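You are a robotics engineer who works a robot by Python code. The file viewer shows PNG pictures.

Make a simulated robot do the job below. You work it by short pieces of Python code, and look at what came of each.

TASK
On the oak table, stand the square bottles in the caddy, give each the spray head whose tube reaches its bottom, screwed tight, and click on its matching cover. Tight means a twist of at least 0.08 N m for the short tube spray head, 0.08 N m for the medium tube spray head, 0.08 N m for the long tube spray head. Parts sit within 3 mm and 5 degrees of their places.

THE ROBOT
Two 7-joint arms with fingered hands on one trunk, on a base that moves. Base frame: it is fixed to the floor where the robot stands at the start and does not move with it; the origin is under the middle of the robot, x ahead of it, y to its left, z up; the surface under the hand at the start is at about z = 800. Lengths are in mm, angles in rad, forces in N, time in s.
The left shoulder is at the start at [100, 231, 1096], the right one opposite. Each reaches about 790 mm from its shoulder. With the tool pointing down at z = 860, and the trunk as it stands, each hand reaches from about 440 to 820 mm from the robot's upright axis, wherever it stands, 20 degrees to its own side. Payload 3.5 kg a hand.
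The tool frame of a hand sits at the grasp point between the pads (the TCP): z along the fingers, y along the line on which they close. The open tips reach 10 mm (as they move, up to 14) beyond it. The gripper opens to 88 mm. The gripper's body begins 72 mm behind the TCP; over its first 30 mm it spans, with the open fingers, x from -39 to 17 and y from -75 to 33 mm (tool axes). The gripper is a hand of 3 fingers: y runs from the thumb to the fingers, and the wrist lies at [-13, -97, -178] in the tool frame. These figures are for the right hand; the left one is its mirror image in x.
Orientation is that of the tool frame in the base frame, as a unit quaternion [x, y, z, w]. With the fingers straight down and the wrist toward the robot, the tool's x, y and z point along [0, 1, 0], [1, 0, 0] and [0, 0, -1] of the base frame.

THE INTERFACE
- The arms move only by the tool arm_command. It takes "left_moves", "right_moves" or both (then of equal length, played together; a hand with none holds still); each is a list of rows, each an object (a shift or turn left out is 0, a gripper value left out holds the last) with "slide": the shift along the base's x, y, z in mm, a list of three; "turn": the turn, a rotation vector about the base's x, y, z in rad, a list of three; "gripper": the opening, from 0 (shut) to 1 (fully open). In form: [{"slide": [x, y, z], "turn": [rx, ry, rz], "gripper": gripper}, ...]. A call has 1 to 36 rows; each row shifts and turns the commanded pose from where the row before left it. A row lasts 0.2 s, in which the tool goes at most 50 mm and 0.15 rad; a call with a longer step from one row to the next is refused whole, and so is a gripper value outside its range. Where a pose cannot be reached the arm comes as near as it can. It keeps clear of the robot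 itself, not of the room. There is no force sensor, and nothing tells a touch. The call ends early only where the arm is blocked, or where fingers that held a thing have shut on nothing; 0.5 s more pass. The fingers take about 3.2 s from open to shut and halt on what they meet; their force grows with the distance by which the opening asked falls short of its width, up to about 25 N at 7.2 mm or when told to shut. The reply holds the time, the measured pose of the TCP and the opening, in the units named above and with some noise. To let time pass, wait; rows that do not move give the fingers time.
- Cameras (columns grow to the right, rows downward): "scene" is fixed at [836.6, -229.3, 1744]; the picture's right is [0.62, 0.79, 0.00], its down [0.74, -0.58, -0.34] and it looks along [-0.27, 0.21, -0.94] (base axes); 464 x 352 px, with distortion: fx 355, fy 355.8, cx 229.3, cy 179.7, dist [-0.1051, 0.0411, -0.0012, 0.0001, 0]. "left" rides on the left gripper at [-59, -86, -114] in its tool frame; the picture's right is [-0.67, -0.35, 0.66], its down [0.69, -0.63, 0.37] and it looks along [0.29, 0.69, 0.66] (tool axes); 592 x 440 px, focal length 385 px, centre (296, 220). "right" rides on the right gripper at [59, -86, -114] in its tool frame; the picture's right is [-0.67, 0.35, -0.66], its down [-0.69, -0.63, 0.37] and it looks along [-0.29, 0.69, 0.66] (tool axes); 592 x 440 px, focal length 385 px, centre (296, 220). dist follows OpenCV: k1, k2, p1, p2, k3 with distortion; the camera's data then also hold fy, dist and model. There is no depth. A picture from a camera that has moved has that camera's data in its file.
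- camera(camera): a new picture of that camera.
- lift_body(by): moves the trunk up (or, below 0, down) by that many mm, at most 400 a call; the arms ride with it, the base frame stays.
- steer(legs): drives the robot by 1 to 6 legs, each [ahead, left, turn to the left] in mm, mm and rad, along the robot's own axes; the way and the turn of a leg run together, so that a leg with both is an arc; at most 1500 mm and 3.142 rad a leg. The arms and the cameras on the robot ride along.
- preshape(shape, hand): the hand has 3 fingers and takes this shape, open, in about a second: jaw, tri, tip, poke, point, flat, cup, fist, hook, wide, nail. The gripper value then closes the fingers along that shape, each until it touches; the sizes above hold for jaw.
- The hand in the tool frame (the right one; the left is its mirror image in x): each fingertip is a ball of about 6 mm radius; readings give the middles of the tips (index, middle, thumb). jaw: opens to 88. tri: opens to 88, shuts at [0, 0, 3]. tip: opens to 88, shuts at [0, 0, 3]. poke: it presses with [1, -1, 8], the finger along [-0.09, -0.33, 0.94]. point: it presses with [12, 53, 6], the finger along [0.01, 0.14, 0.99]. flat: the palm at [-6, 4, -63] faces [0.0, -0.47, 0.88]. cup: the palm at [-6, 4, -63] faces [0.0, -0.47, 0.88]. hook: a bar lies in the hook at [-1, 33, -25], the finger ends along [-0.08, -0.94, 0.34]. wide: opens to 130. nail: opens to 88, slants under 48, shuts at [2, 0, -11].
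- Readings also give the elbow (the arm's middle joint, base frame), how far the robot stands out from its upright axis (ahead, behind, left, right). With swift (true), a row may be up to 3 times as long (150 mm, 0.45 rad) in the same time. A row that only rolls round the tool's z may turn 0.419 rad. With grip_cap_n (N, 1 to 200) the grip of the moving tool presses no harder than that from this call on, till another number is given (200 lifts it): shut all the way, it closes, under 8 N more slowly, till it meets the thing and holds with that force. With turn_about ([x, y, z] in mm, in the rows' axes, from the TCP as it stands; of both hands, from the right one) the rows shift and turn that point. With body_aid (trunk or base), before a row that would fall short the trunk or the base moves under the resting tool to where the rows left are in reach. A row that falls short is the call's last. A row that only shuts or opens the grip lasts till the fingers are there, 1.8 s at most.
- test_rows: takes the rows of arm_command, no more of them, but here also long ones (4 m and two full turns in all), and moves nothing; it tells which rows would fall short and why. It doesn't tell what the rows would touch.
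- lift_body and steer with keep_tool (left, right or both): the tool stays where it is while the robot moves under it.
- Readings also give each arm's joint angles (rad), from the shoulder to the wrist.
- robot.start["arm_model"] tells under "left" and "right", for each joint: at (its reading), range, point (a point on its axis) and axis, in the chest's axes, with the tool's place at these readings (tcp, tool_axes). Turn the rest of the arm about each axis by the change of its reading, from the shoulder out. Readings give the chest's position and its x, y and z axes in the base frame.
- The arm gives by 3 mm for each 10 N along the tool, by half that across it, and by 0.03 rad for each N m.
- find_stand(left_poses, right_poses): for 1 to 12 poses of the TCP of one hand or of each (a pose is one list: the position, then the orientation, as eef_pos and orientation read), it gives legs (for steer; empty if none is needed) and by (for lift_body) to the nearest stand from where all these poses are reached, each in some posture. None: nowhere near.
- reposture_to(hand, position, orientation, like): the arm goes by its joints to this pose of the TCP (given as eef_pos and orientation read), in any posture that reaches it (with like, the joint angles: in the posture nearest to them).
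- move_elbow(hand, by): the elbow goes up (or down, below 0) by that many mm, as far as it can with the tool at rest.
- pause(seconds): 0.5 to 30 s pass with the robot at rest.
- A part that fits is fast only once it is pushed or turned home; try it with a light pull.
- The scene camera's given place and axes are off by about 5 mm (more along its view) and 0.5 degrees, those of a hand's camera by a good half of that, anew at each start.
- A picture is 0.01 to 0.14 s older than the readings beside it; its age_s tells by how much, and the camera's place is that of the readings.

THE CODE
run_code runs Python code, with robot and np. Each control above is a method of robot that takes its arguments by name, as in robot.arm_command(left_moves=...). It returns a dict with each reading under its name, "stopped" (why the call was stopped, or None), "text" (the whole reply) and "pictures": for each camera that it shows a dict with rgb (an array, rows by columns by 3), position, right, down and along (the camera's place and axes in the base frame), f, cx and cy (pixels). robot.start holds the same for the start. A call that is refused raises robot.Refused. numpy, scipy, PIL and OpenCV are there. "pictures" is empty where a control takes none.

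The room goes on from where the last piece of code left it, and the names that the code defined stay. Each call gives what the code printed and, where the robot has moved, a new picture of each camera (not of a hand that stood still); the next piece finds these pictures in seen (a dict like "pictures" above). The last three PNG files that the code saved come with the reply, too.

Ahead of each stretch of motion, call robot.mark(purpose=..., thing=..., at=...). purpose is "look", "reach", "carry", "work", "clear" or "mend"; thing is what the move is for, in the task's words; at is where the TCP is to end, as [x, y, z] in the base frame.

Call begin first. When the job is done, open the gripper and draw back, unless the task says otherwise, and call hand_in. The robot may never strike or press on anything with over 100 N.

Request:
begin()

```text
The code runs in /workdir/runs/start0.
time: 0.0
left_eef_pos: [485.0, 88.9, 1130.4]
left_orientation: [0.707, 0.707, -0.002, 0.0]
left_gripper_width: 87.7
left_shape: jaw
left_fingertips: [[-5.3, 49.3, 1.8], [9.0, 50.2, 3.6], [-0.3, -50.8, 1.5]]
left_joint angles: [2.162, 1.077, -1.169, 1.941, 2.189, -2.021, 2.025]
left_elbow: [326.7, 372.6, 1239.2]
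right_eef_pos: [435.3, -322.0, 1168.7]
right_orientation: [0.707, 0.707, 0.001, -0.001]
right_gripper_width: 87.6
right_shape: jaw
right_fingertips: [[4.9, 48.8, 1.9], [-8.8, 50.1, 2.7], [0.0, -50.2, 1.1]]
right_joint angles: [0.602, 2.393, 0.07, 1.93, 2.543, -1.309, 0.892]
right_elbow: [75.0, -445.6, 1290.8]
trunk travel left (down, up): [-161.0, 294.0]
robot x, y, heading: [-1.4, 3.5, -0.002]
stands out: [550.0, 232.0, 434.0, 524.0]
chest position: [40.9, -0.8, 1078.7]
chest axes: [[0.9735, 0.0002, -0.2287], [0.0, 1.0, 0.0007], [0.2287, -0.0007, 0.9735]]
at 0 s; pictures: scene, right, left
```

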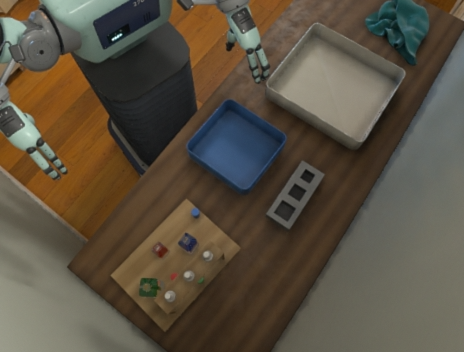

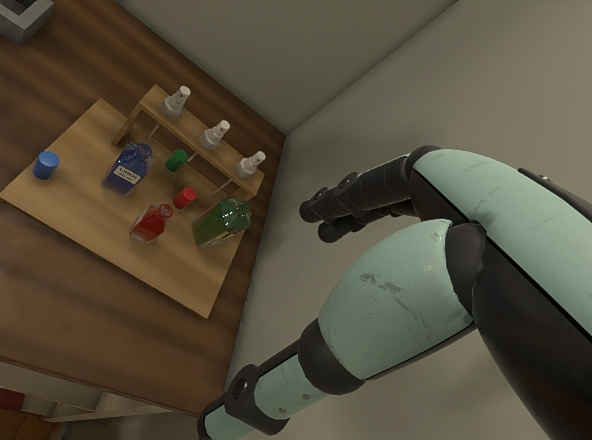

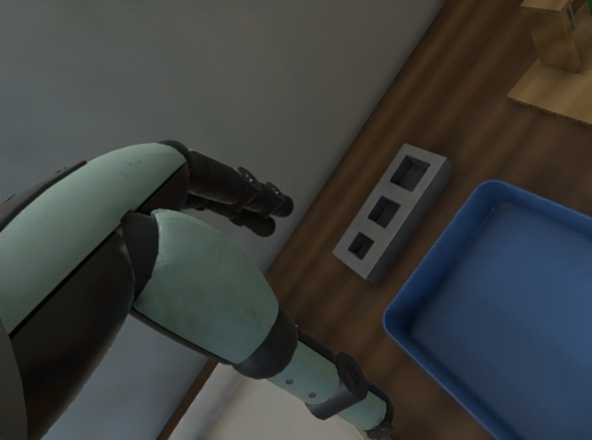

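```python
import cv2, json
from PIL import Image
S=robot.start
print(S.keys())
for k,v in S['pictures'].items():
    print(k,{a:(b if a!='rgb' else b.shape) for a,b in v.items()})
print(S['arm_model'])
def crop(pic,box,s,name):
    im=pic['rgb'] if isinstance(pic,dict) else pic
    x0,y0,x1,y1=box
    c=cv2.resize(im[y0:y1,x0:x1],None,fx=s,fy=s,interpolation=cv2.INTER_CUBIC)
    Image.fromarray(c).save(name)
P0=S['pictures']
crop(P0['scene'],(100,180,260,340),6,'a.png')
crop(P0['right'],(0,60,300,330),4,'b.png')
crop(P0['left'],(300,120,480,300),5,'c.png')
```

```text
dict_keys(['stopped', 'text', 'time', 'left_eef_pos', 'left_orientation', 'left_gripper_width', 'left_shape', 'left_fingertips', 'left_joint angles', 'left_elbow', 'right_eef_pos', 'right_orientation', 'right_gripper_width', 'right_shape', 'right_fingertips', 'right_joint angles', 'right_elbow', 'trunk travel left (down, up)', 'robot x, y, heading', 'stands out', 'chest position', 'chest axes', 'pictures', 'arm_model'])
scene {'position': array([ 836.6, -229.3, 1744. ]), 'right': array([0.6178, 0.7864, 0.    ]), 'down': array([ 0.7399, -0.5813, -0.3386]), 'along': array([-0.2663,  0.2092, -0.9409]), 'f': 355.0, 'cx': 229.3, 'cy': 179.7, 'fy': 355.8, 'dist': array([-1.051e-01,  4.110e-02, -1.200e-03,  1.000e-04,  0.000e+00]), 'model': 'radial', 'age_s': 0.058, 'rgb': (352, 464, 3)}
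right {'position': array([ 348.3, -263.7, 1281.7]), 'right': array([ 0.3488, -0.6719,  0.6534]), 'down': array([-0.6289, -0.6847, -0.3684]), 'along': array([ 0.6949, -0.2824, -0.6613]), 'f': 384.6, 'cx': 296.0, 'cy': 220.0, 'age_s': 0.025, 'rgb': (440, 592, 3)}
left {'position': array([ 402.2,   29.6, 1245.1]), 'right': array([-0.3486, -0.6706, -0.6548]), 'down': array([-0.6303,  0.6848, -0.3659]), 'along': array([ 0.6937,  0.2852, -0.6613]), 'f': 384.6, 'cx': 296.0, 'cy': 220.0, 'age_s': 0.038, 'rgb': (440, 592, 3)}
{'left': {'at': [2.16334, 1.07617, -1.16902, 1.94011, 2.18952, -2.02092, 2.02371], 'range': [[-1.15192, 2.96706], [-0.40143, 2.56563], [-2.56563, 2.56563], [0.03491, 2.51327], [-2.86234, 2.86234], [-2.86234, 2.86234], [-3.00197, 3.00197]], 'point': [[36.5, 173.7, 0.5], [52.9, 232.0, 30.2], [106.2, 281.8, 83.4], [239.7, 374.2, 220.9], [266.3, 291.4, 261.5], [282.0, 102.3, 303.8], [324.3, 102.3, 268.7]], 'axis': [[0.0008, -0.9555, -0.2949], [-0.5609, -0.2445, 0.7909], [-0.5902, -0.5518, -0.5892], [0.7433, -0.0867, -0.6634], [-0.0807, 0.9727, -0.2175], [-0.8821, 0.3782, -0.2808], [-0.7699, 0.0007, 0.6382]], 'slides': [False, False, False, False, False, False, False], 'tcp': [417.3, 89.5, 153.1], 'tool_axes': [[-0.0004, 1.0, -0.0015], [0.973, 0.0007, 0.2307], [0.2307, -0.0013, -0.973]]}, 'right': {'at': [0.60196, 2.39215, 0.06964, 1.92964, 2.54294, -1.3097, 0.89239], 'range': [[-1.15192, 2.96706], [-0.40143, 2.56563], [-2.56563, 2.56563], [0.03491, 2.51327], [-2.86234, 2.86234], [-2.86234, 2.86234], [-3.00197, 3.00197]], 'point': [[36.4, -172.3, 0.7], [47.7, -238.6, 4.2], [22.0, -302.5, 62.7], [-15.2, -445.2, 216.0], [61.6, -421.0, 268.2], [224.1, -333.6, 329.4], [266.5, -333.6, 294.3]], 'axis': [[-0.0011, -0.9551, 0.2961], [-0.8226, -0.1676, -0.5434], [-0.2841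, -0.7066, 0.6481], [-0.5486, 0.6742, 0.4945], [0.836, 0.4495, 0.3146], [0.8156, -0.5434, 0.1989], [0.77, 0.0016, -0.6381]], 'slides': [False, False, False, False, False, False, False], 'tcp': [359.4, -320.6, 178.8], 'tool_axes': [[-0.0005, 1.0, 0.0019], [0.973, 0.0, 0.2309], [0.2309, 0.002, -0.973]]}}
at 0 s; pictures: a.png, b.png, c.png
```

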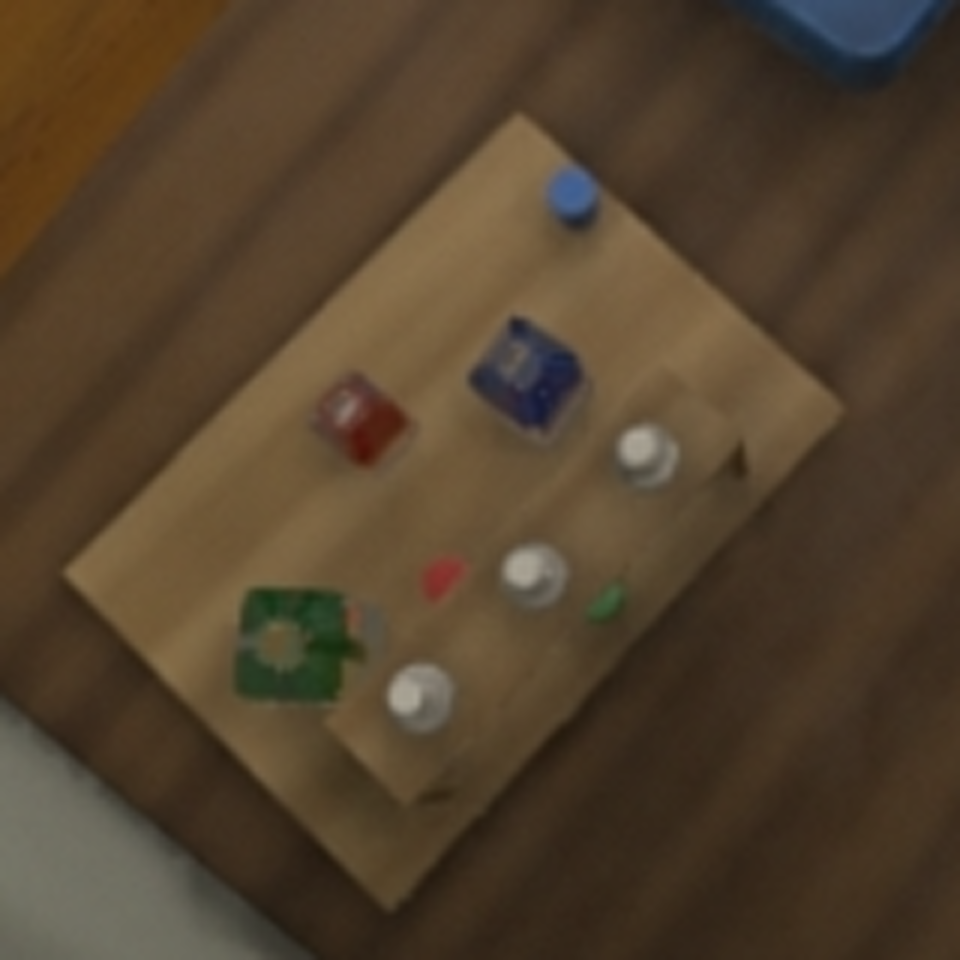

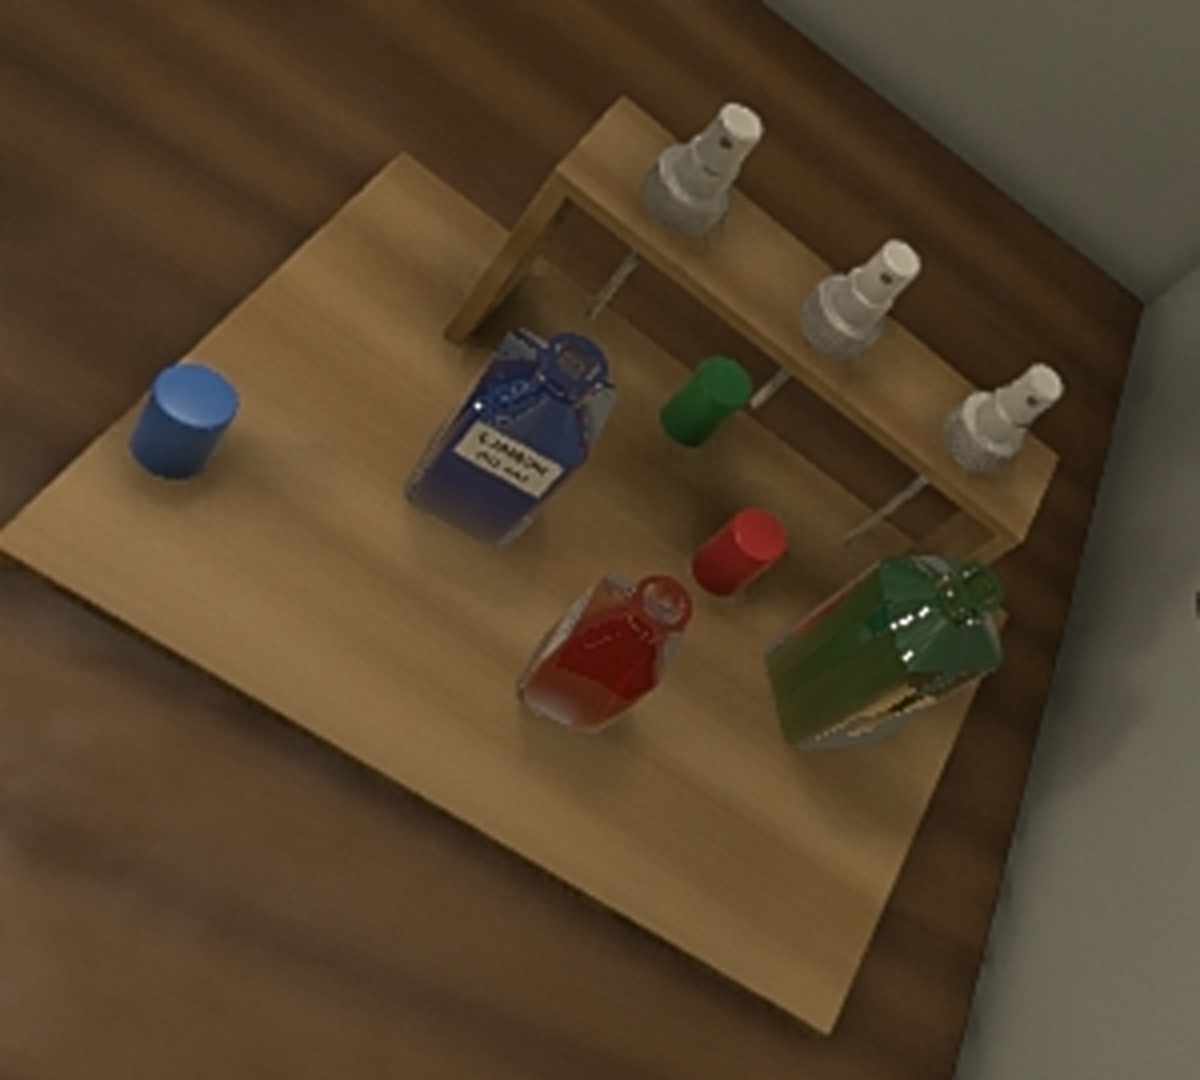

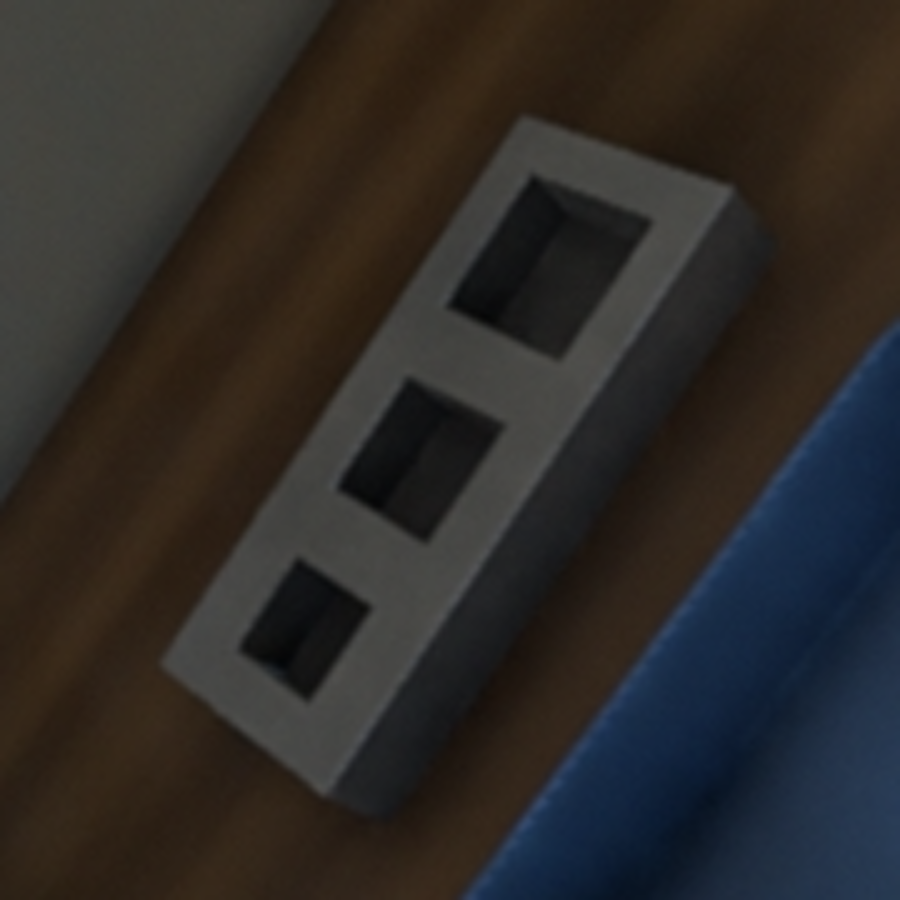

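```python
from scipy.spatial.transform import Rotation as Rot
from scipy.optimize import least_squares
np.set_printoptions(precision=3,suppress=True,linewidth=160)
def grab(cam,n=6):
    ps=[]
    for i in range(n):
        r=robot.camera(camera=cam); ps.append(r['pictures'][cam])
    p=dict(ps[-1]); p['rgb']=np.clip(np.mean([q['rgb'].astype(float) for q in ps],0)+.5,0,255).astype(np.uint8)
    for k in ['position','right','down','along']:
        p[k]=np.mean([q[k] for q in ps],0)
    p['sd']=np.std([q['position'] for q in ps],0)
    p['r']={k:v for k,v in r.items() if k!='pictures'}
    return p
A={c:grab(c,8) for c in ['scene','right','left']}
print(A['right']['r'])
for c in A: print(c,A[c]['position'],A[c]['sd'],A[c]['along'])
def Rm(p): return np.array([p['right'],p['down'],p['along']])
def proj(p,X):
    X=np.atleast_2d(np.array(X,float)); c=(X-p['position'])@Rm(p).T
    x=c[:,0]/c[:,2]; y=c[:,1]/c[:,2]
    if 'dist' in p:
        k1,k2,p1,p2,k3=p['dist']; r2=x*x+y*y; f=1+k1*r2+k2*r2*r2+k3*r2**3
        x,y=x*f+2*p1*x*y+p2*(r2+2*x*x), y*f+p1*(r2+2*y*y)+2*p2*x*y
    return np.c_[p['f']*x+p['cx'],p.get('fy',p['f'])*y+p['cy']]
def ray(p,uv):
    u,v=uv
    if 'dist' in p:
        K=np.array([[p['f'],0,p['cx']],[0,p['fy'],p['cy']],[0,0,1]])
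        x,y=cv2.undistortPoints(np.array([[[u,v]]],float),K,np.array(p['dist']))[0,0]
    else: x,y=(u-p['cx'])/p['f'],(v-p['cy'])/p['f']
    d=Rm(p).T@np.array([x,y,1]); return d/np.linalg.norm(d)
def onz(p,uv,z):
    d=ray(p,uv); return p['position']+d*(z-p['position'][2])/d[2]
def tri(*obs):
    M=np.zeros((3,3)); b=np.zeros(3)
    for p,uv in obs:
        d=ray(p,uv); Q=np.eye(3)-np.outer(d,d); M+=Q; b+=Q@p['position']
    X=np.linalg.solve(M,b)
    return X,[ (proj(p,X)[0]-uv).round(2) for p,uv in obs]
def crop(pic,box,s,name,gamma=1.0,pts=None,lines=None,grid=True):
    im=pic['rgb'] if isinstance(pic,dict) else pic
    x0,y0,x1,y1=box
    c=cv2.resize(im[y0:y1,x0:x1],None,fx=s,fy=s,interpolation=cv2.INTER_CUBIC)
    c=(255*(c/255.)**gamma).astype(np.uint8).copy()
    T=lambda q:(int(round((q[0]-x0+.5)*s-.5)),int(round((q[1]-y0+.5)*s-.5)))
    if grid:
        st=10 if s>=4 else (20 if s>=2.5 else 50)
        for x in range((x0//st+1)*st,x1,st):
            X=T((x,0))[0]; cv2.line(c,(X,0),(X,8),(255,255,0),1); cv2.putText(c,str(x),(X-12,20),0,.38,(255,255,0),1)
        for y in range((y0//st+1)*st,y1,st):
            Y=T((0,y))[1]; cv2.line(c,(0,Y),(8,Y),(255,255,0),1); cv2.putText(c,str(y),(10,Y+4),0,.38,(255,255,0),1)
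    if pts is not None:
        for q in proj(pic,pts): cv2.drawMarker(c,T(q),(255,0,255),cv2.MARKER_CROSS,9,1)
    if lines is not None:
        for L in lines:
            q=proj(pic,L)
            for a,b in zip(q[:-1],q[1:]): cv2.line(c,T(a),T(b),(0,255,255),1,cv2.LINE_AA)
    Image.fromarray(c).save(name)
def px(box,s,X,Y): return np.array([box[0]+(X+.5)/s-.5, box[1]+(Y+.5)/s-.5])
crop(A['scene'],(250,150,340,240),11,'a.png',.8)
crop(A['scene'],(100,180,260,340),7,'b.png',.8)
crop(A['left'],(470,0,592,140),7,'c.png',.6)
```

```text
{'stopped': None, 'text': 'taken', 'taken': ''}
scene [ 836.6 -229.3 1744. ] [0. 0. 0.] [-0.266  0.209 -0.941]
right [ 348.3 -263.7 1281.7] [0. 0. 0.] [ 0.695 -0.282 -0.661]
left [ 402.2   29.6 1245.1] [0. 0. 0.] [ 0.694  0.285 -0.661]
at 0 s; pictures: a.png, b.png, c.png
```

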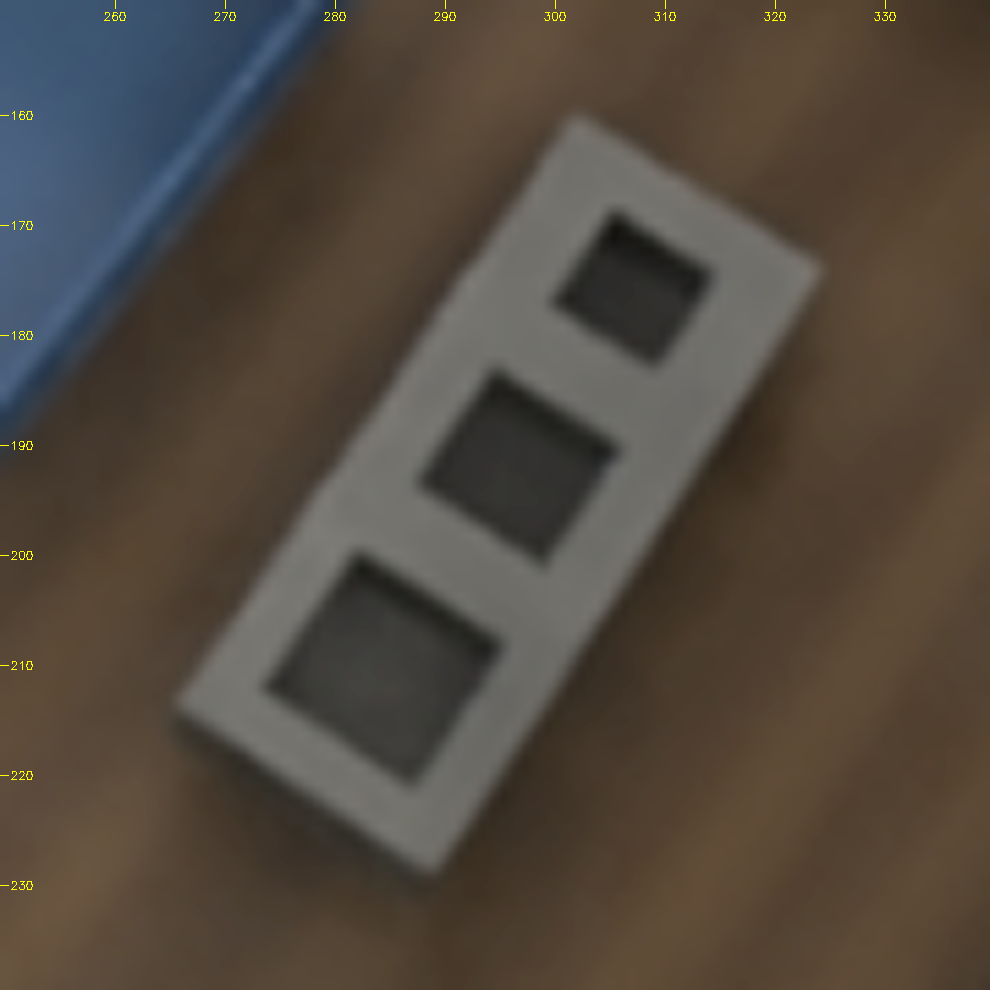

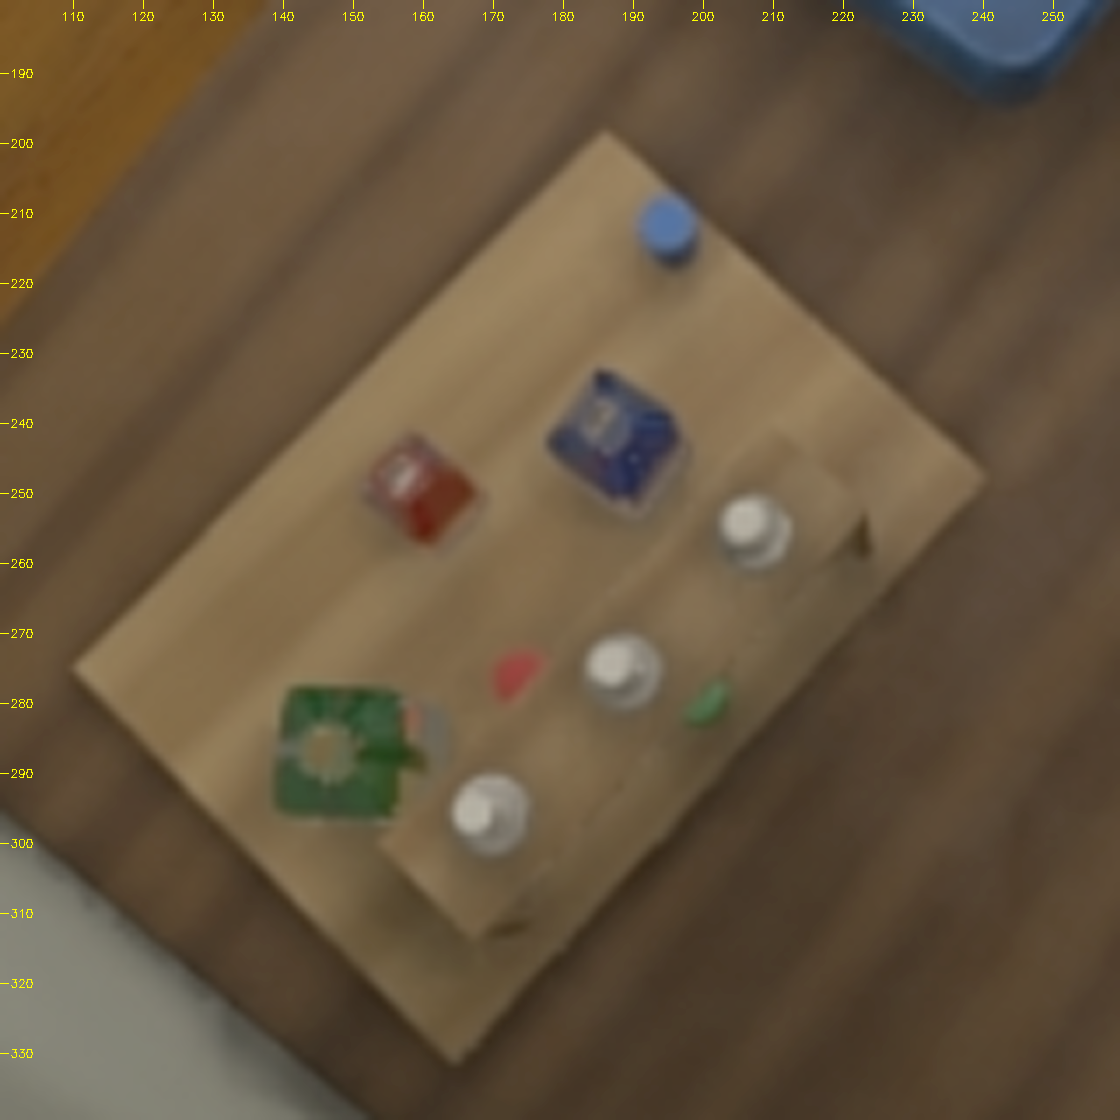

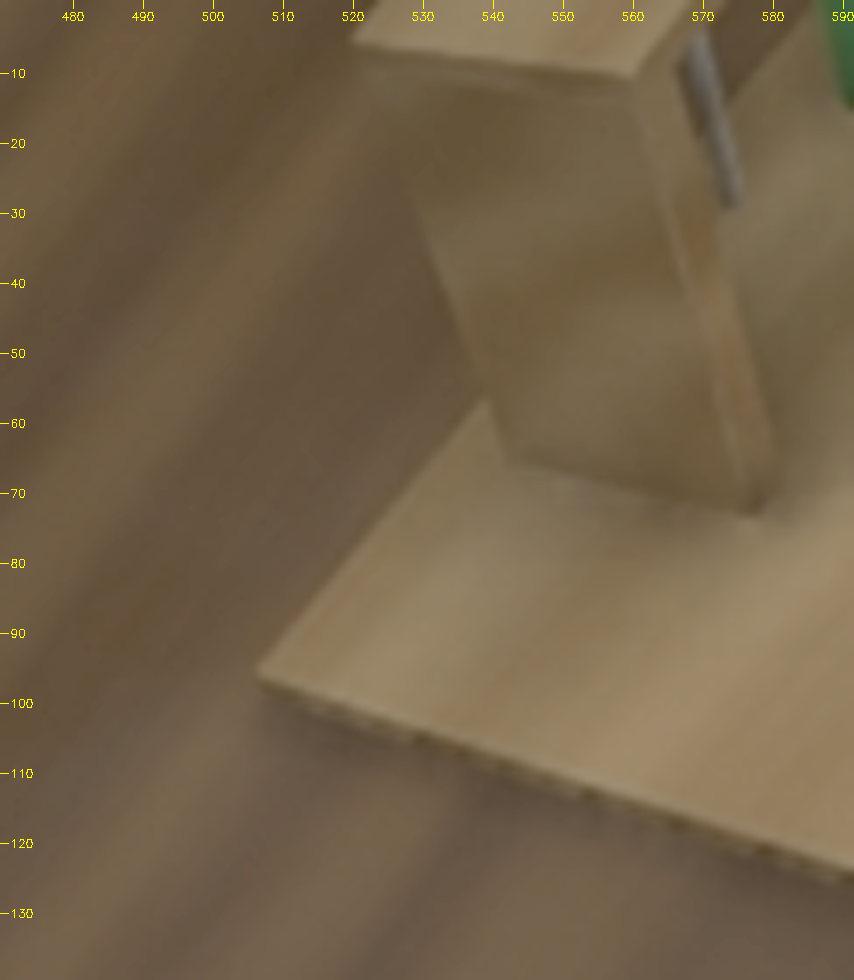

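```python
sc,R0,L0=A['scene'],A['right'],A['left']
sa=lambda X,Y:px((250,150),11,X,Y); sb=lambda X,Y:px((100,180),7,X,Y)
rb=lambda X,Y:px((0,60),4,X,Y); lc=lambda X,Y:px((300,120),5,X,Y); ld=lambda X,Y:px((470,0),7,X,Y)
OBS={
'board_nl':[(sc,sb(606,128)),(R0,rb(-8,543))],
'board_nr':[(sc,sb(72,668)),(R0,rb(829,1034))],
'board_fl':[(sc,sb(990,477)),(R0,rb(404,151)),(L0,ld(255,677))],
'bluecov':[(sc,sb(667,224)),(R0,rb(195,395))],
'h1':[(sc,sb(742,521)),(R0,rb(741,122))],
'h2':[(sc,sb(607,666)),(R0,rb(901,259))],
'h3':[(sc,sb(472,814)),(R0,rb(1044,382))],
'blue':[(sc,sb(603,421)),(R0,rb(576,362))],
'red':[(sc,sb(402,478)),(R0,rb(664,602))],
'green':[(sc,sb(324,751)),(R0,rb(978,587))],
'rack_fl':[(R0,rb(624,95)),(L0,ld(351,42))],
'rack_nl':[(R0,rb(558,165)),(L0,ld(633,76)),(sc,sb(780,428))],
'rack_nr':[(R0,rb(1020,538)),(sc,sb(378,843))],
'rack_fr':[(R0,rb(1059,457)),(sc,sb(474,940))],
'tube1':[(R0,rb(592,316)),(L0,ld(733,205))],
'c_fr':[(sc,sa(433,879)),(L0,lc(523,114))],
'c_nr':[(sc,sa(172,707)),(L0,lc(734,186))],
'c_nl':[(sc,sa(575,110)),(L0,lc(327,798))],
'c_fl':[(sc,sa(826,267)),(L0,lc(160,664))],
'pg_fr':[(sc,sa(413,788)),(L0,lc(532,173))],
'pg_nr':[(sc,sa(263,688)),(L0,lc(654,219))],
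'pg_nl':[(sc,sa(358,549)),(L0,lc(560,361))],
'pg_fl':[(sc,sa(506,645)),(L0,lc(446,305))],
'pb_fr':[(sc,sa(544,568)),(L0,lc(410,376))],
'pb_nr':[(sc,sa(417,485)),(L0,lc(505,425))],
'pb_nl':[(sc,sa(496,367)),(L0,lc(427,545))],
'pb_fl':[(sc,sa(622,449)),(L0,lc(336,488))],
'pr_fr':[(sc,sa(655,370)),(L0,lc(299,557))],
'pr_nr':[(sc,sa(550,303)),(L0,lc(373,606))],
'pr_nl':[(sc,sa(615,207)),(L0,lc(310,703))],
'pr_fl':[(sc,sa(717,273)),(L0,lc(238,650))],
}
X0={}
for k,o in OBS.items():
    X0[k],e=tri(*o); print(k,X0[k].round(1),e)
crop(R0,(90,70,280,260),6,'a.png',.7)
crop(R0,(0,0,80,70),10,'b.png',.7)
```

```text
board_nl [ 540.2 -147.3  809.1] [array([ 0.07, -0.12]), array([0.32, 0.19])]
board_nr [ 586.6 -425.5  805.2] [array([ 1.17, -0.57]), array([1.79, 1.57])]
board_fl [ 739.7 -114.5  809.6] [array([-0.12, -0.17]), array([ 2.25, -1.13]), array([1.18, 2.14])]
bluecov [ 594.6 -153.1  840.9] [array([ 0.33, -0.42]), array([1.15, 0.8 ])]
h1 [ 716.8 -200.4  950.3] [array([ 0.64, -0.67]), array([1.35, 1.26])]
h2 [ 727.  -260.4  949.5] [array([ 0.91, -0.78]), array([1.58, 1.44])]
h3 [ 737.7 -319.8  948.1] [array([ 1.12, -0.81]), array([1.66, 1.49])]
blue [ 652.  -216.3  895.7] [array([ 0.45, -0.45]), array([1.07, 0.87])]
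red [ 621.6 -282.8  879.3] [array([ 0.68, -0.54]), array([1.39, 1.12])]
green [ 687.2 -351.4  909.5] [array([ 1.12, -0.72]), array([1.71, 1.48])]
rack_fl [ 734.7 -163.6  910.1] [array([ 1.68, -1.6 ]), array([1.97, 1.97])]
rack_nl [ 693.5 -171.3  909.2] [array([ 2.16, -0.54]), array([1.3 , 1.76]), array([ 0.2 , -0.36])]
rack_nr [ 721.3 -354.3  905.2] [array([1.72, 1.49]), array([ 1.19, -0.78])]
rack_fr [ 764.8 -347.6  905.2] [array([1.27, 1.12]), array([ 0.92, -0.64])]
tube1 [ 719.4 -199.1  839.4] [array([ 1.71, -1.51]), array([2.08, 1.95])]
c_fr [783.3   8.3 838.6] [array([-0.25,  0.09]), array([-0.51,  0.22])]
c_nr [713.7 -12.9 840.9] [array([ 0.1 , -0.05]), array([ 0.23, -0.09])]
c_nl [659.3 161.8 844.6] [array([-0.75,  0.51]), array([-1.87,  0.83])]
c_fl [729.1 183.3 842.3] [array([-0.95,  0.69]), array([-2.11,  0.97])]
pg_fr [763.9  18.2 840.5] [array([-0.33,  0.12]), array([-0.69,  0.3 ])]
pg_nr [723.4   6.1 841.4] [array([-0.24,  0.08]), array([-0.55,  0.23])]
pg_nl [711.3  46.6 841. ] [array([-0.27,  0.1 ]), array([-0.62,  0.26])]
pg_fl [751.4  58.4 840.8] [array([-0.45,  0.2 ]), array([-0.95,  0.41])]
pb_fr [742.7  78.2 840.4] [array([-0.54,  0.27]), array([-1.16,  0.5 ])]
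pb_nr [708.   67.7 841.8] [array([-0.44,  0.2 ]), array([-1.  ,  0.42])]
pb_nl [697.3 102.7 841.6] [array([-0.55,  0.29]), array([-1.27,  0.54])]
pb_fl [732.2 112.9 840.8] [array([-0.64,  0.36]), array([-1.4 ,  0.61])]
pr_fr [722.4 132.2 842.5] [array([-0.7 ,  0.43]), array([-1.56,  0.69])]
pr_nr [693.4 123.3 843.5] [array([-0.63,  0.37]), array([-1.48,  0.64])]
pr_nl [684.6 152.4 843.5] [array([-0.83,  0.54]), array([-1.96,  0.87])]
pr_fl [713.3 161.  842.9] [array([-0.78,  0.53]), array([-1.77,  0.8 ])]
at 0 s; pictures: a.png, b.png
```

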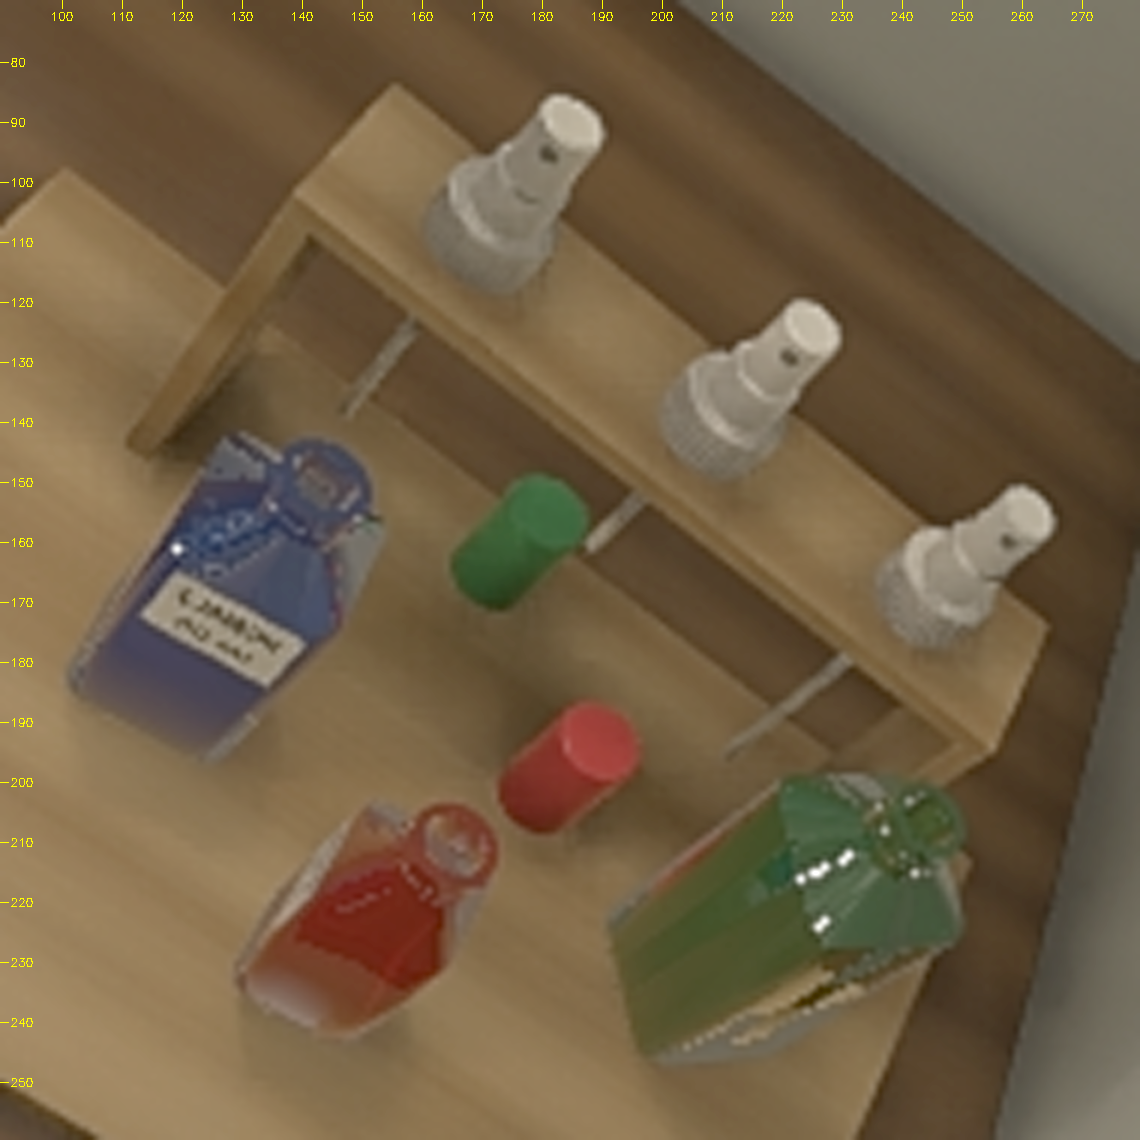

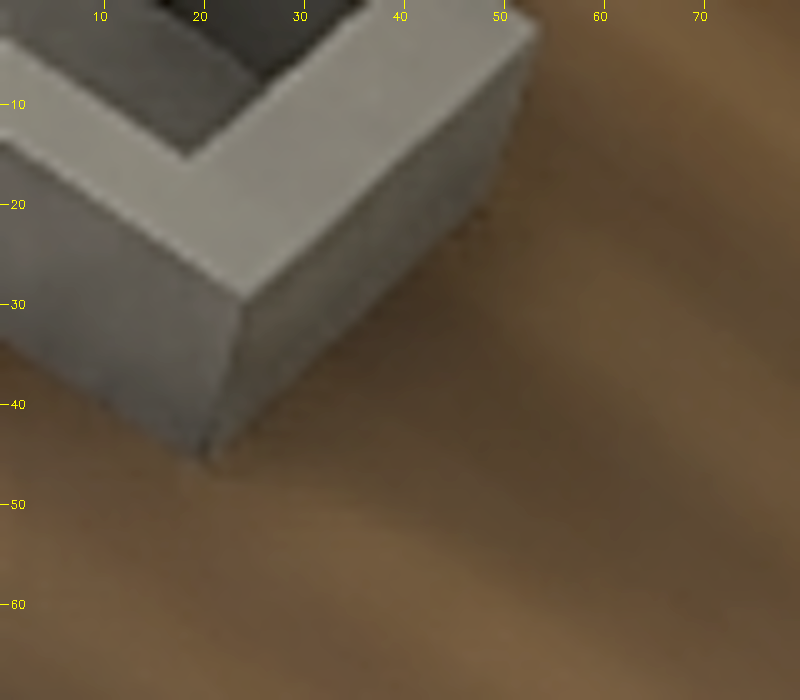

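```python
for n,uv,z in [('tab corner nr',(68,266),800),('tab edge',(196,110),800),('tab edge',(290,5),800),('tab right',(163,350),800),('tab back',(272,351),800),('tab back',(463,35),800),('wall floor',(0,165),0),('wall floor',(87,239),0),
  ('bluebin',(230,99),870),('bluebin',(288,137),870),('bluebin',(245,192),870),('bluebin',(185,147),870),('whitebin',(357,147),880),('whitebin',(266,84),880),('base',(108,125),300),('base',(140,177),300)]:
    print(n,onz(sc,uv,z).round(0))
for n,uv,z in [('corner',(286,135),800),('right',(225,393),800),('front',(0,361),800),('back',(115,0),800)]:
    print(n,onz(R0,uv,z).round(0))
ra=lambda X,Y:px((90,70),6,X,Y)
print('greencov',onz(R0,ra(548,512),839),'redcov',onz(R0,ra(601,742),839))
crop(sc,(0,0,464,352),2.5,'a.png',.7)
crop(R0,(0,0,592,440),2,'b.png',.6)
crop(L0,(0,0,592,440),2,'c.png',.6)
```

```text
tab corner nr [ 496. -508.  800.]
tab edge [329.  40. 800.]
tab edge [187. 555. 800.]
tab right [ 819. -424.  800.]
tab back [ 986. -213.  800.]
tab back [654. 960. 800.]
wall floor [-506. -784.    0.]
wall floor [ 150. -598.    0.]
bluebin [398. 118. 870.]
bluebin [591. 169. 870.]
bluebin [641. -24. 870.]
bluebin [441. -71. 870.]
whitebin [732. 293. 880.]
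whitebin [427. 227. 880.]
base [-132. -185.  300.]
base [ 177. -207.  300.]
corner [1014. -355.  800.]
right [ 525. -501.  800.]
front [ 421. -270.  800.]
back [914.   7. 800.]
greencov [ 736.659 -244.465  839.   ] redcov [ 696.674 -290.363  839.   ]
at 0 s; pictures: a.png, b.png, c.png
```

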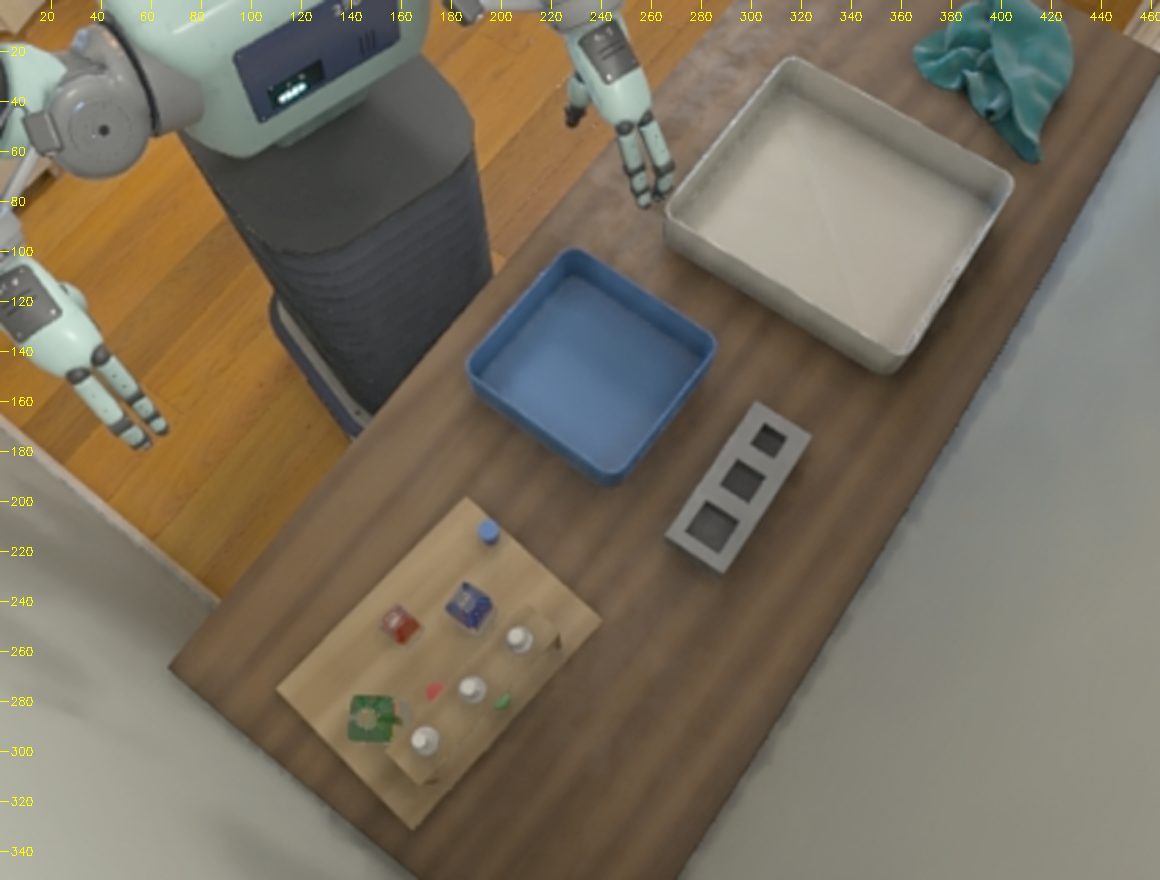

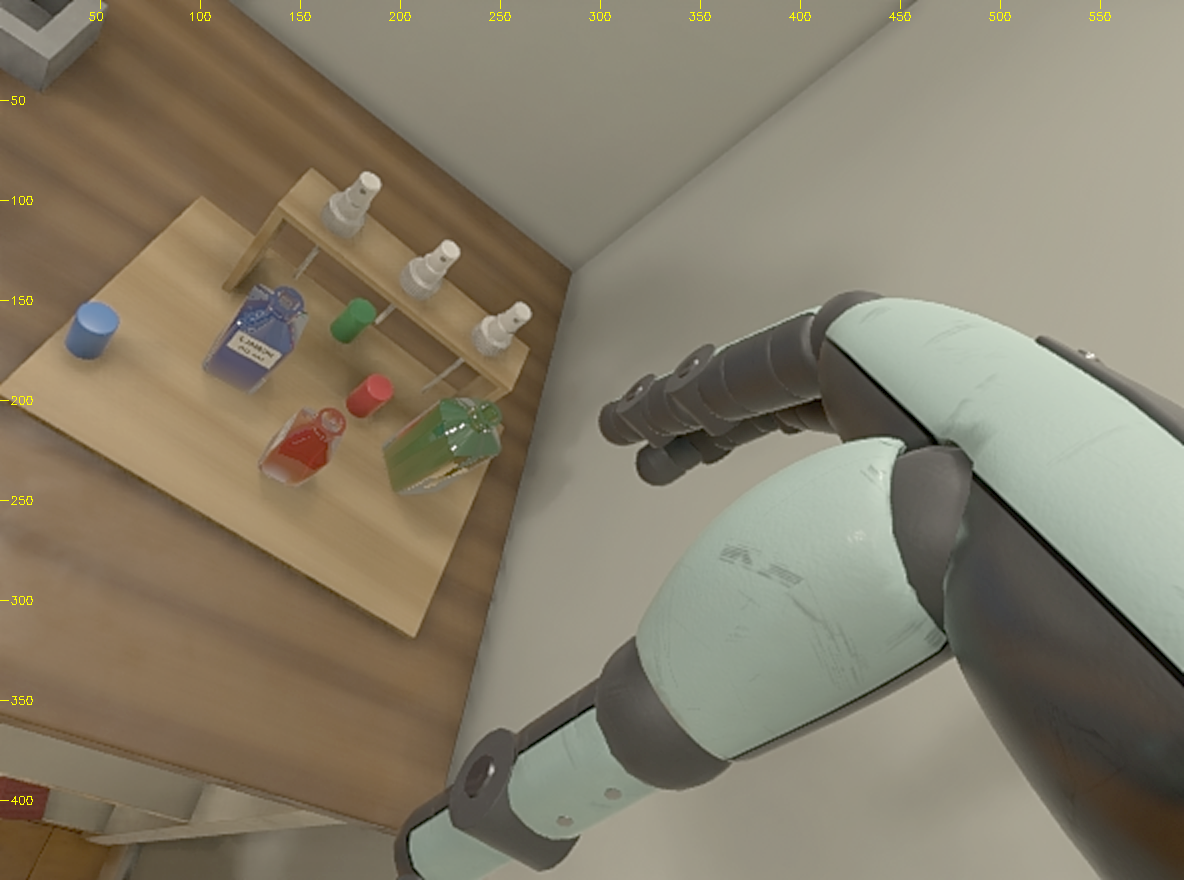

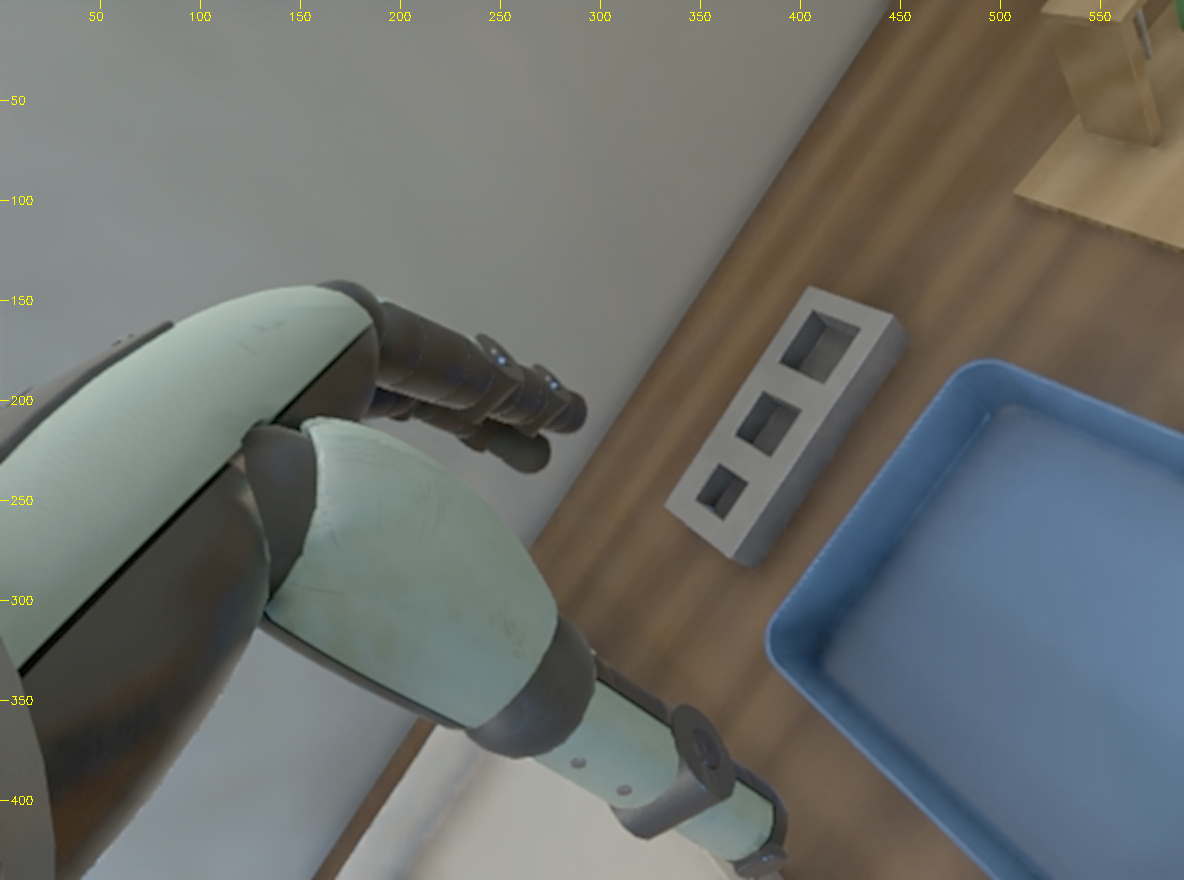

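```python
for z in (800,900,950):
    print(z,[onz(sc,uv,z).round(0) for uv in [(75,58),(104,97),(125,102),(183,67),(189,50),(172,22)]])
AM=S['arm_model']
def fk(h,q,full=False):
    m=AM[h]; Rr=np.eye(3); t=np.zeros(3); pts=[]
    for i in range(7):
        a=np.array(m['axis'][i]); a=a/np.linalg.norm(a); p=np.array(m['point'][i])
        pts.append(Rr@p+t)
        Ri=Rot.from_rotvec(a*(q[i]-m['at'][i])).as_matrix()
        t=t+Rr@(p-Ri@p); Rr=Rr@Ri
    P=Rr@np.array(m['tcp'])+t; Q=Rr@np.array(m['tool_axes']).T
    return (P,Q,np.array(pts)) if full else (P,Q)
RD=np.array([[0,1,0],[1,0,0],[0,0,-1.]]).T
def ori(yaw,ty=0,tx=0):
    return Rot.from_euler('z',yaw,degrees=True).as_matrix()@RD@Rot.from_euler('y',ty,degrees=True).as_matrix()@Rot.from_euler('x',tx,degrees=True).as_matrix()
def pose(p,Q): return [float(x) for x in p]+[float(x) for x in Rot.from_matrix(Q).as_quat()]
print(ori(-80,45))
ps=[pose((703,142,890),ori(y)) for y in (-60,0,60,120)]+[pose((737,32,1030),ori(90)),pose((738,-320,1030),ori(10)),pose((736,-244,828),ori(-80,45)),pose((737,32,950),ori(-50,45)),pose((687,-351,870),ori(50)),pose((594,-153,828),ori(10))]
print(robot.find_stand(right_poses=ps))
for p in ps: print(robot.find_stand(right_poses=[p])['text'])
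```

```text
800 [array([ -86., -158.,  800.]), array([ 109., -159.,  800.]), array([ 167., -116.,  800.]), array([174., 101., 800.]), array([130., 157., 800.]), array([ -6., 181., 800.])]
900 [array([  12., -166.,  900.]), array([ 186., -166.,  900.]), array([ 238., -128.,  900.]), array([244.,  66., 900.]), array([205., 116., 900.]), array([ 83., 138., 900.])]
950 [array([  61., -170.,  950.]), array([ 225., -170.,  950.]), array([ 274., -134.,  950.]), array([279.,  49., 950.]), array([242.,  95., 950.]), array([128., 116., 950.])]
[[ 0.696  0.174  0.696]
 [ 0.123 -0.985  0.123]
 [ 0.707  0.    -0.707]]
{'stopped': None, 'text': 'legs: [[75.0, -150.0, 0.0], [0.0, 0.0, 1.571]]\nby: 0.0', 'legs': [[75.0, -150.0, 0.0], [0.0, 0.0, 1.571]], 'by': 0.0, 'pictures': {}}
legs: [[0.0, 150.0, 0.0], [0.0, 0.0, 0.524]]
by: -100.0
legs: [[75.0, 75.0, 0.0], [0.0, 0.0, 0.262]]
by: 0.0
legs: [[75.0, 75.0, 0.0], [0.0, 0.0, 0.262]]
by: -100.0
legs: [[75.0, 0.0, 0.0], [0.0, 0.0, 1.571]]
by: 0.0
legs: [[75.0, -75.0, 0.0], [0.0, 0.0, 1.571]]
by: 0.0
legs: [[75.0, 0.0, 0.0], [0.0, 0.0, 0.262]]
by: 0.0
legs: []
by: -100.0
legs: [[0.0, 0.0, 0.262]]
by: -100.0
legs: [[75.0, -75.0, 0.0]]
by: -100.0
legs: []
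by: 0.0
at 0 s; pictures: scene
```

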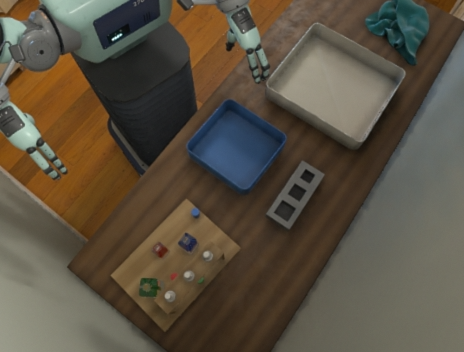

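```python
nT=np.array([np.cos(np.radians(16.2)),np.sin(np.radians(16.2)),0]); tT=np.array([-nT[1],nT[0],0])
p=onz(R0,(45,420),0); print('leg',p,p@nT,p@tT)
crop(R0,(0,340,230,440),5,'a.png',.6)
crop(sc,(90,90,210,200),8,'b.png',.6)
CH0=np.array(S['chest position']); CA0=np.array(S['chest axes']).T
def rod(a,th):
    K=np.array([[0,-a[2],a[1]],[a[2],0,-a[0]],[-a[1],a[0],0]]); return np.eye(3)+np.sin(th)*K+(1-np.cos(th))*K@K
MM={h:dict(ax=np.array(AM[h]['axis'])/np.linalg.norm(AM[h]['axis'],axis=1)[:,None],pt=np.array(AM[h]['point']),at=np.array(AM[h]['at']),rg=np.array(AM[h]['range']),tcp=np.array(AM[h]['tcp']),ta=np.array(AM[h]['tool_axes']).T) for h in AM}
def fkj(h,q):
    m=MM[h]; Rr=np.eye(3); t=np.zeros(3); pts=np.zeros((7,3)); axs=np.zeros((7,3))
    for i in range(7):
        a=m['ax'][i]; p=m['pt'][i]; pts[i]=Rr@p+t; axs[i]=Rr@a
        Ri=rod(a,q[i]-m['at'][i]); t=t+Rr@(p-Ri@p); Rr=Rr@Ri
    P=Rr@m['tcp']+t
    return P,Rr@m['ta'],pts,np.r_[np.cross(axs,P-pts).T,200*axs.T]
def ik(h,P,Q,q0,ch=(CH0,CA0),it=60):
    c,Ca=ch; P=Ca.T@(np.array(P,float)-c); Q=Ca.T@Q; q=np.array(q0,float); rg=MM[h]['rg']
    for k in range(it):
        p,Rr,pts,J=fkj(h,q); e=np.r_[P-p,200*cv2.Rodrigues(Q@Rr.T)[0].ravel()]
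        if np.linalg.norm(e)<.3: break
        w=np.ones(7)
        for _ in range(2):
            Jw=J*w; dq=w*(Jw.T@np.linalg.solve(Jw@Jw.T+100*np.eye(6),e))
            bad=((q<=rg[:,0]+.031)&(dq<0))|((q>=rg[:,1]-.031)&(dq>0))
            if not bad.any(): break
            w[bad]=0
        dq*=min(1,.4/max(1e-9,np.abs(dq).max())); q=np.clip(q+dq,rg[:,0]+.03,rg[:,1]-.03)
    return q,np.linalg.norm(e),pts@Ca.T+c
def chest(x,y,hd,dz=0):
    Z=Rot.from_euler('z',hd,degrees=True).as_matrix(); return (Z@CH0+[x,y,dz],Z@CA0)
qR=MM['right']['at']; qL=MM['left']['at']
def yawrange(h,P,ch,y0=30,ty=0):
    q,e,_=ik(h,P,ori(y0,ty),MM[h]['at'],ch,150)
    if e>1: return None
    out=[]
    for s in (-1,1):
        qq=q;y=y0
        while abs(y-y0)<220:
            q2,e,_=ik(h,P,ori(y+s*10,ty),qq,ch,25)
            if e>1: break
            qq=q2;y+=s*10
        out.append(y)
    return out
T={'pr':(703,142,885),'prH':(703,142,950),'pg':(737,32,915),'pgH':(737,32,1025),'h3H':(738,-320,1025),'h1H':(717,-200,1010),'gb':(687,-351,875)}
for (n0,t0,hd,dz) in [(0,0,0,0),(80,0,16,0),(80,-60,16,0),(80,-60,30,0),(80,-100,45,0),(80,-60,30,-100),(130,-60,16,0),(130,-60,30,0)]:
    b=n0*nT+t0*tT; ch=chest(b[0],b[1],hd,dz)
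    print((n0,t0,hd,dz),{k:yawrange('right',v,ch,30 if k[0]=='p' else 0) for k,v in T.items()},'gc',yawrange('right',(736,-244,828),ch,-50,45),'gcp',yawrange('right',(737,32,960),ch,-30,45))
```

```text
leg [ 488.786 -464.034    0.   ] 339.9166798149649 -581.9754775818693
(0, 0, 0, 0) {'pr': None, 'prH': None, 'pg': None, 'pgH': None, 'h3H': None, 'h1H': None, 'gb': None} gc None gcp None
(80, 0, 16, 0) {'pr': None, 'prH': None, 'pg': None, 'pgH': None, 'h3H': [-90, 50], 'h1H': [-70, 60], 'gb': [-100, 110]} gc [-140, 40] gcp None
(80, -60, 16, 0) {'pr': None, 'prH': None, 'pg': None, 'pgH': None, 'h3H': [-90, 60], 'h1H': [-50, 70], 'gb': [-90, 120]} gc [-130, 60] gcp None
(80, -60, 30, 0) {'pr': None, 'prH': None, 'pg': [20, 80], 'pgH': [10, 90], 'h3H': [-110, 80], 'h1H': [-80, 90], 'gb': [-110, 80]} gc None gcp None
(80, -100, 45, 0) {'pr': [30, 90], 'prH': [20, 100], 'pg': [-40, 100], 'pgH': [-40, 100], 'h3H': None, 'h1H': [-80, 100], 'gb': None} gc None gcp None
(80, -60, 30, -100) {'pr': None, 'prH': None, 'pg': [10, 90], 'pgH': [20, 70], 'h3H': [-100, 70], 'h1H': [-80, 80], 'gb': [-110, 90]} gc [-50, 80] gcp None
(130, -60, 16, 0) {'pr': None, 'prH': None, 'pg': None, 'pgH': None, 'h3H': [-90, 90], 'h1H': [-60, 80], 'gb': [-70, 70]} gc [-130, 80] gcp None
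(130, -60, 30, 0) {'pr': None, 'prH': None, 'pg': [0, 90], 'pgH': [-10, 100], 'h3H': [-110, 80], 'h1H': [-80, 100], 'gb': [-110, 110]} gc None gcp None
at 0 s; pictures: a.png, b.png
```

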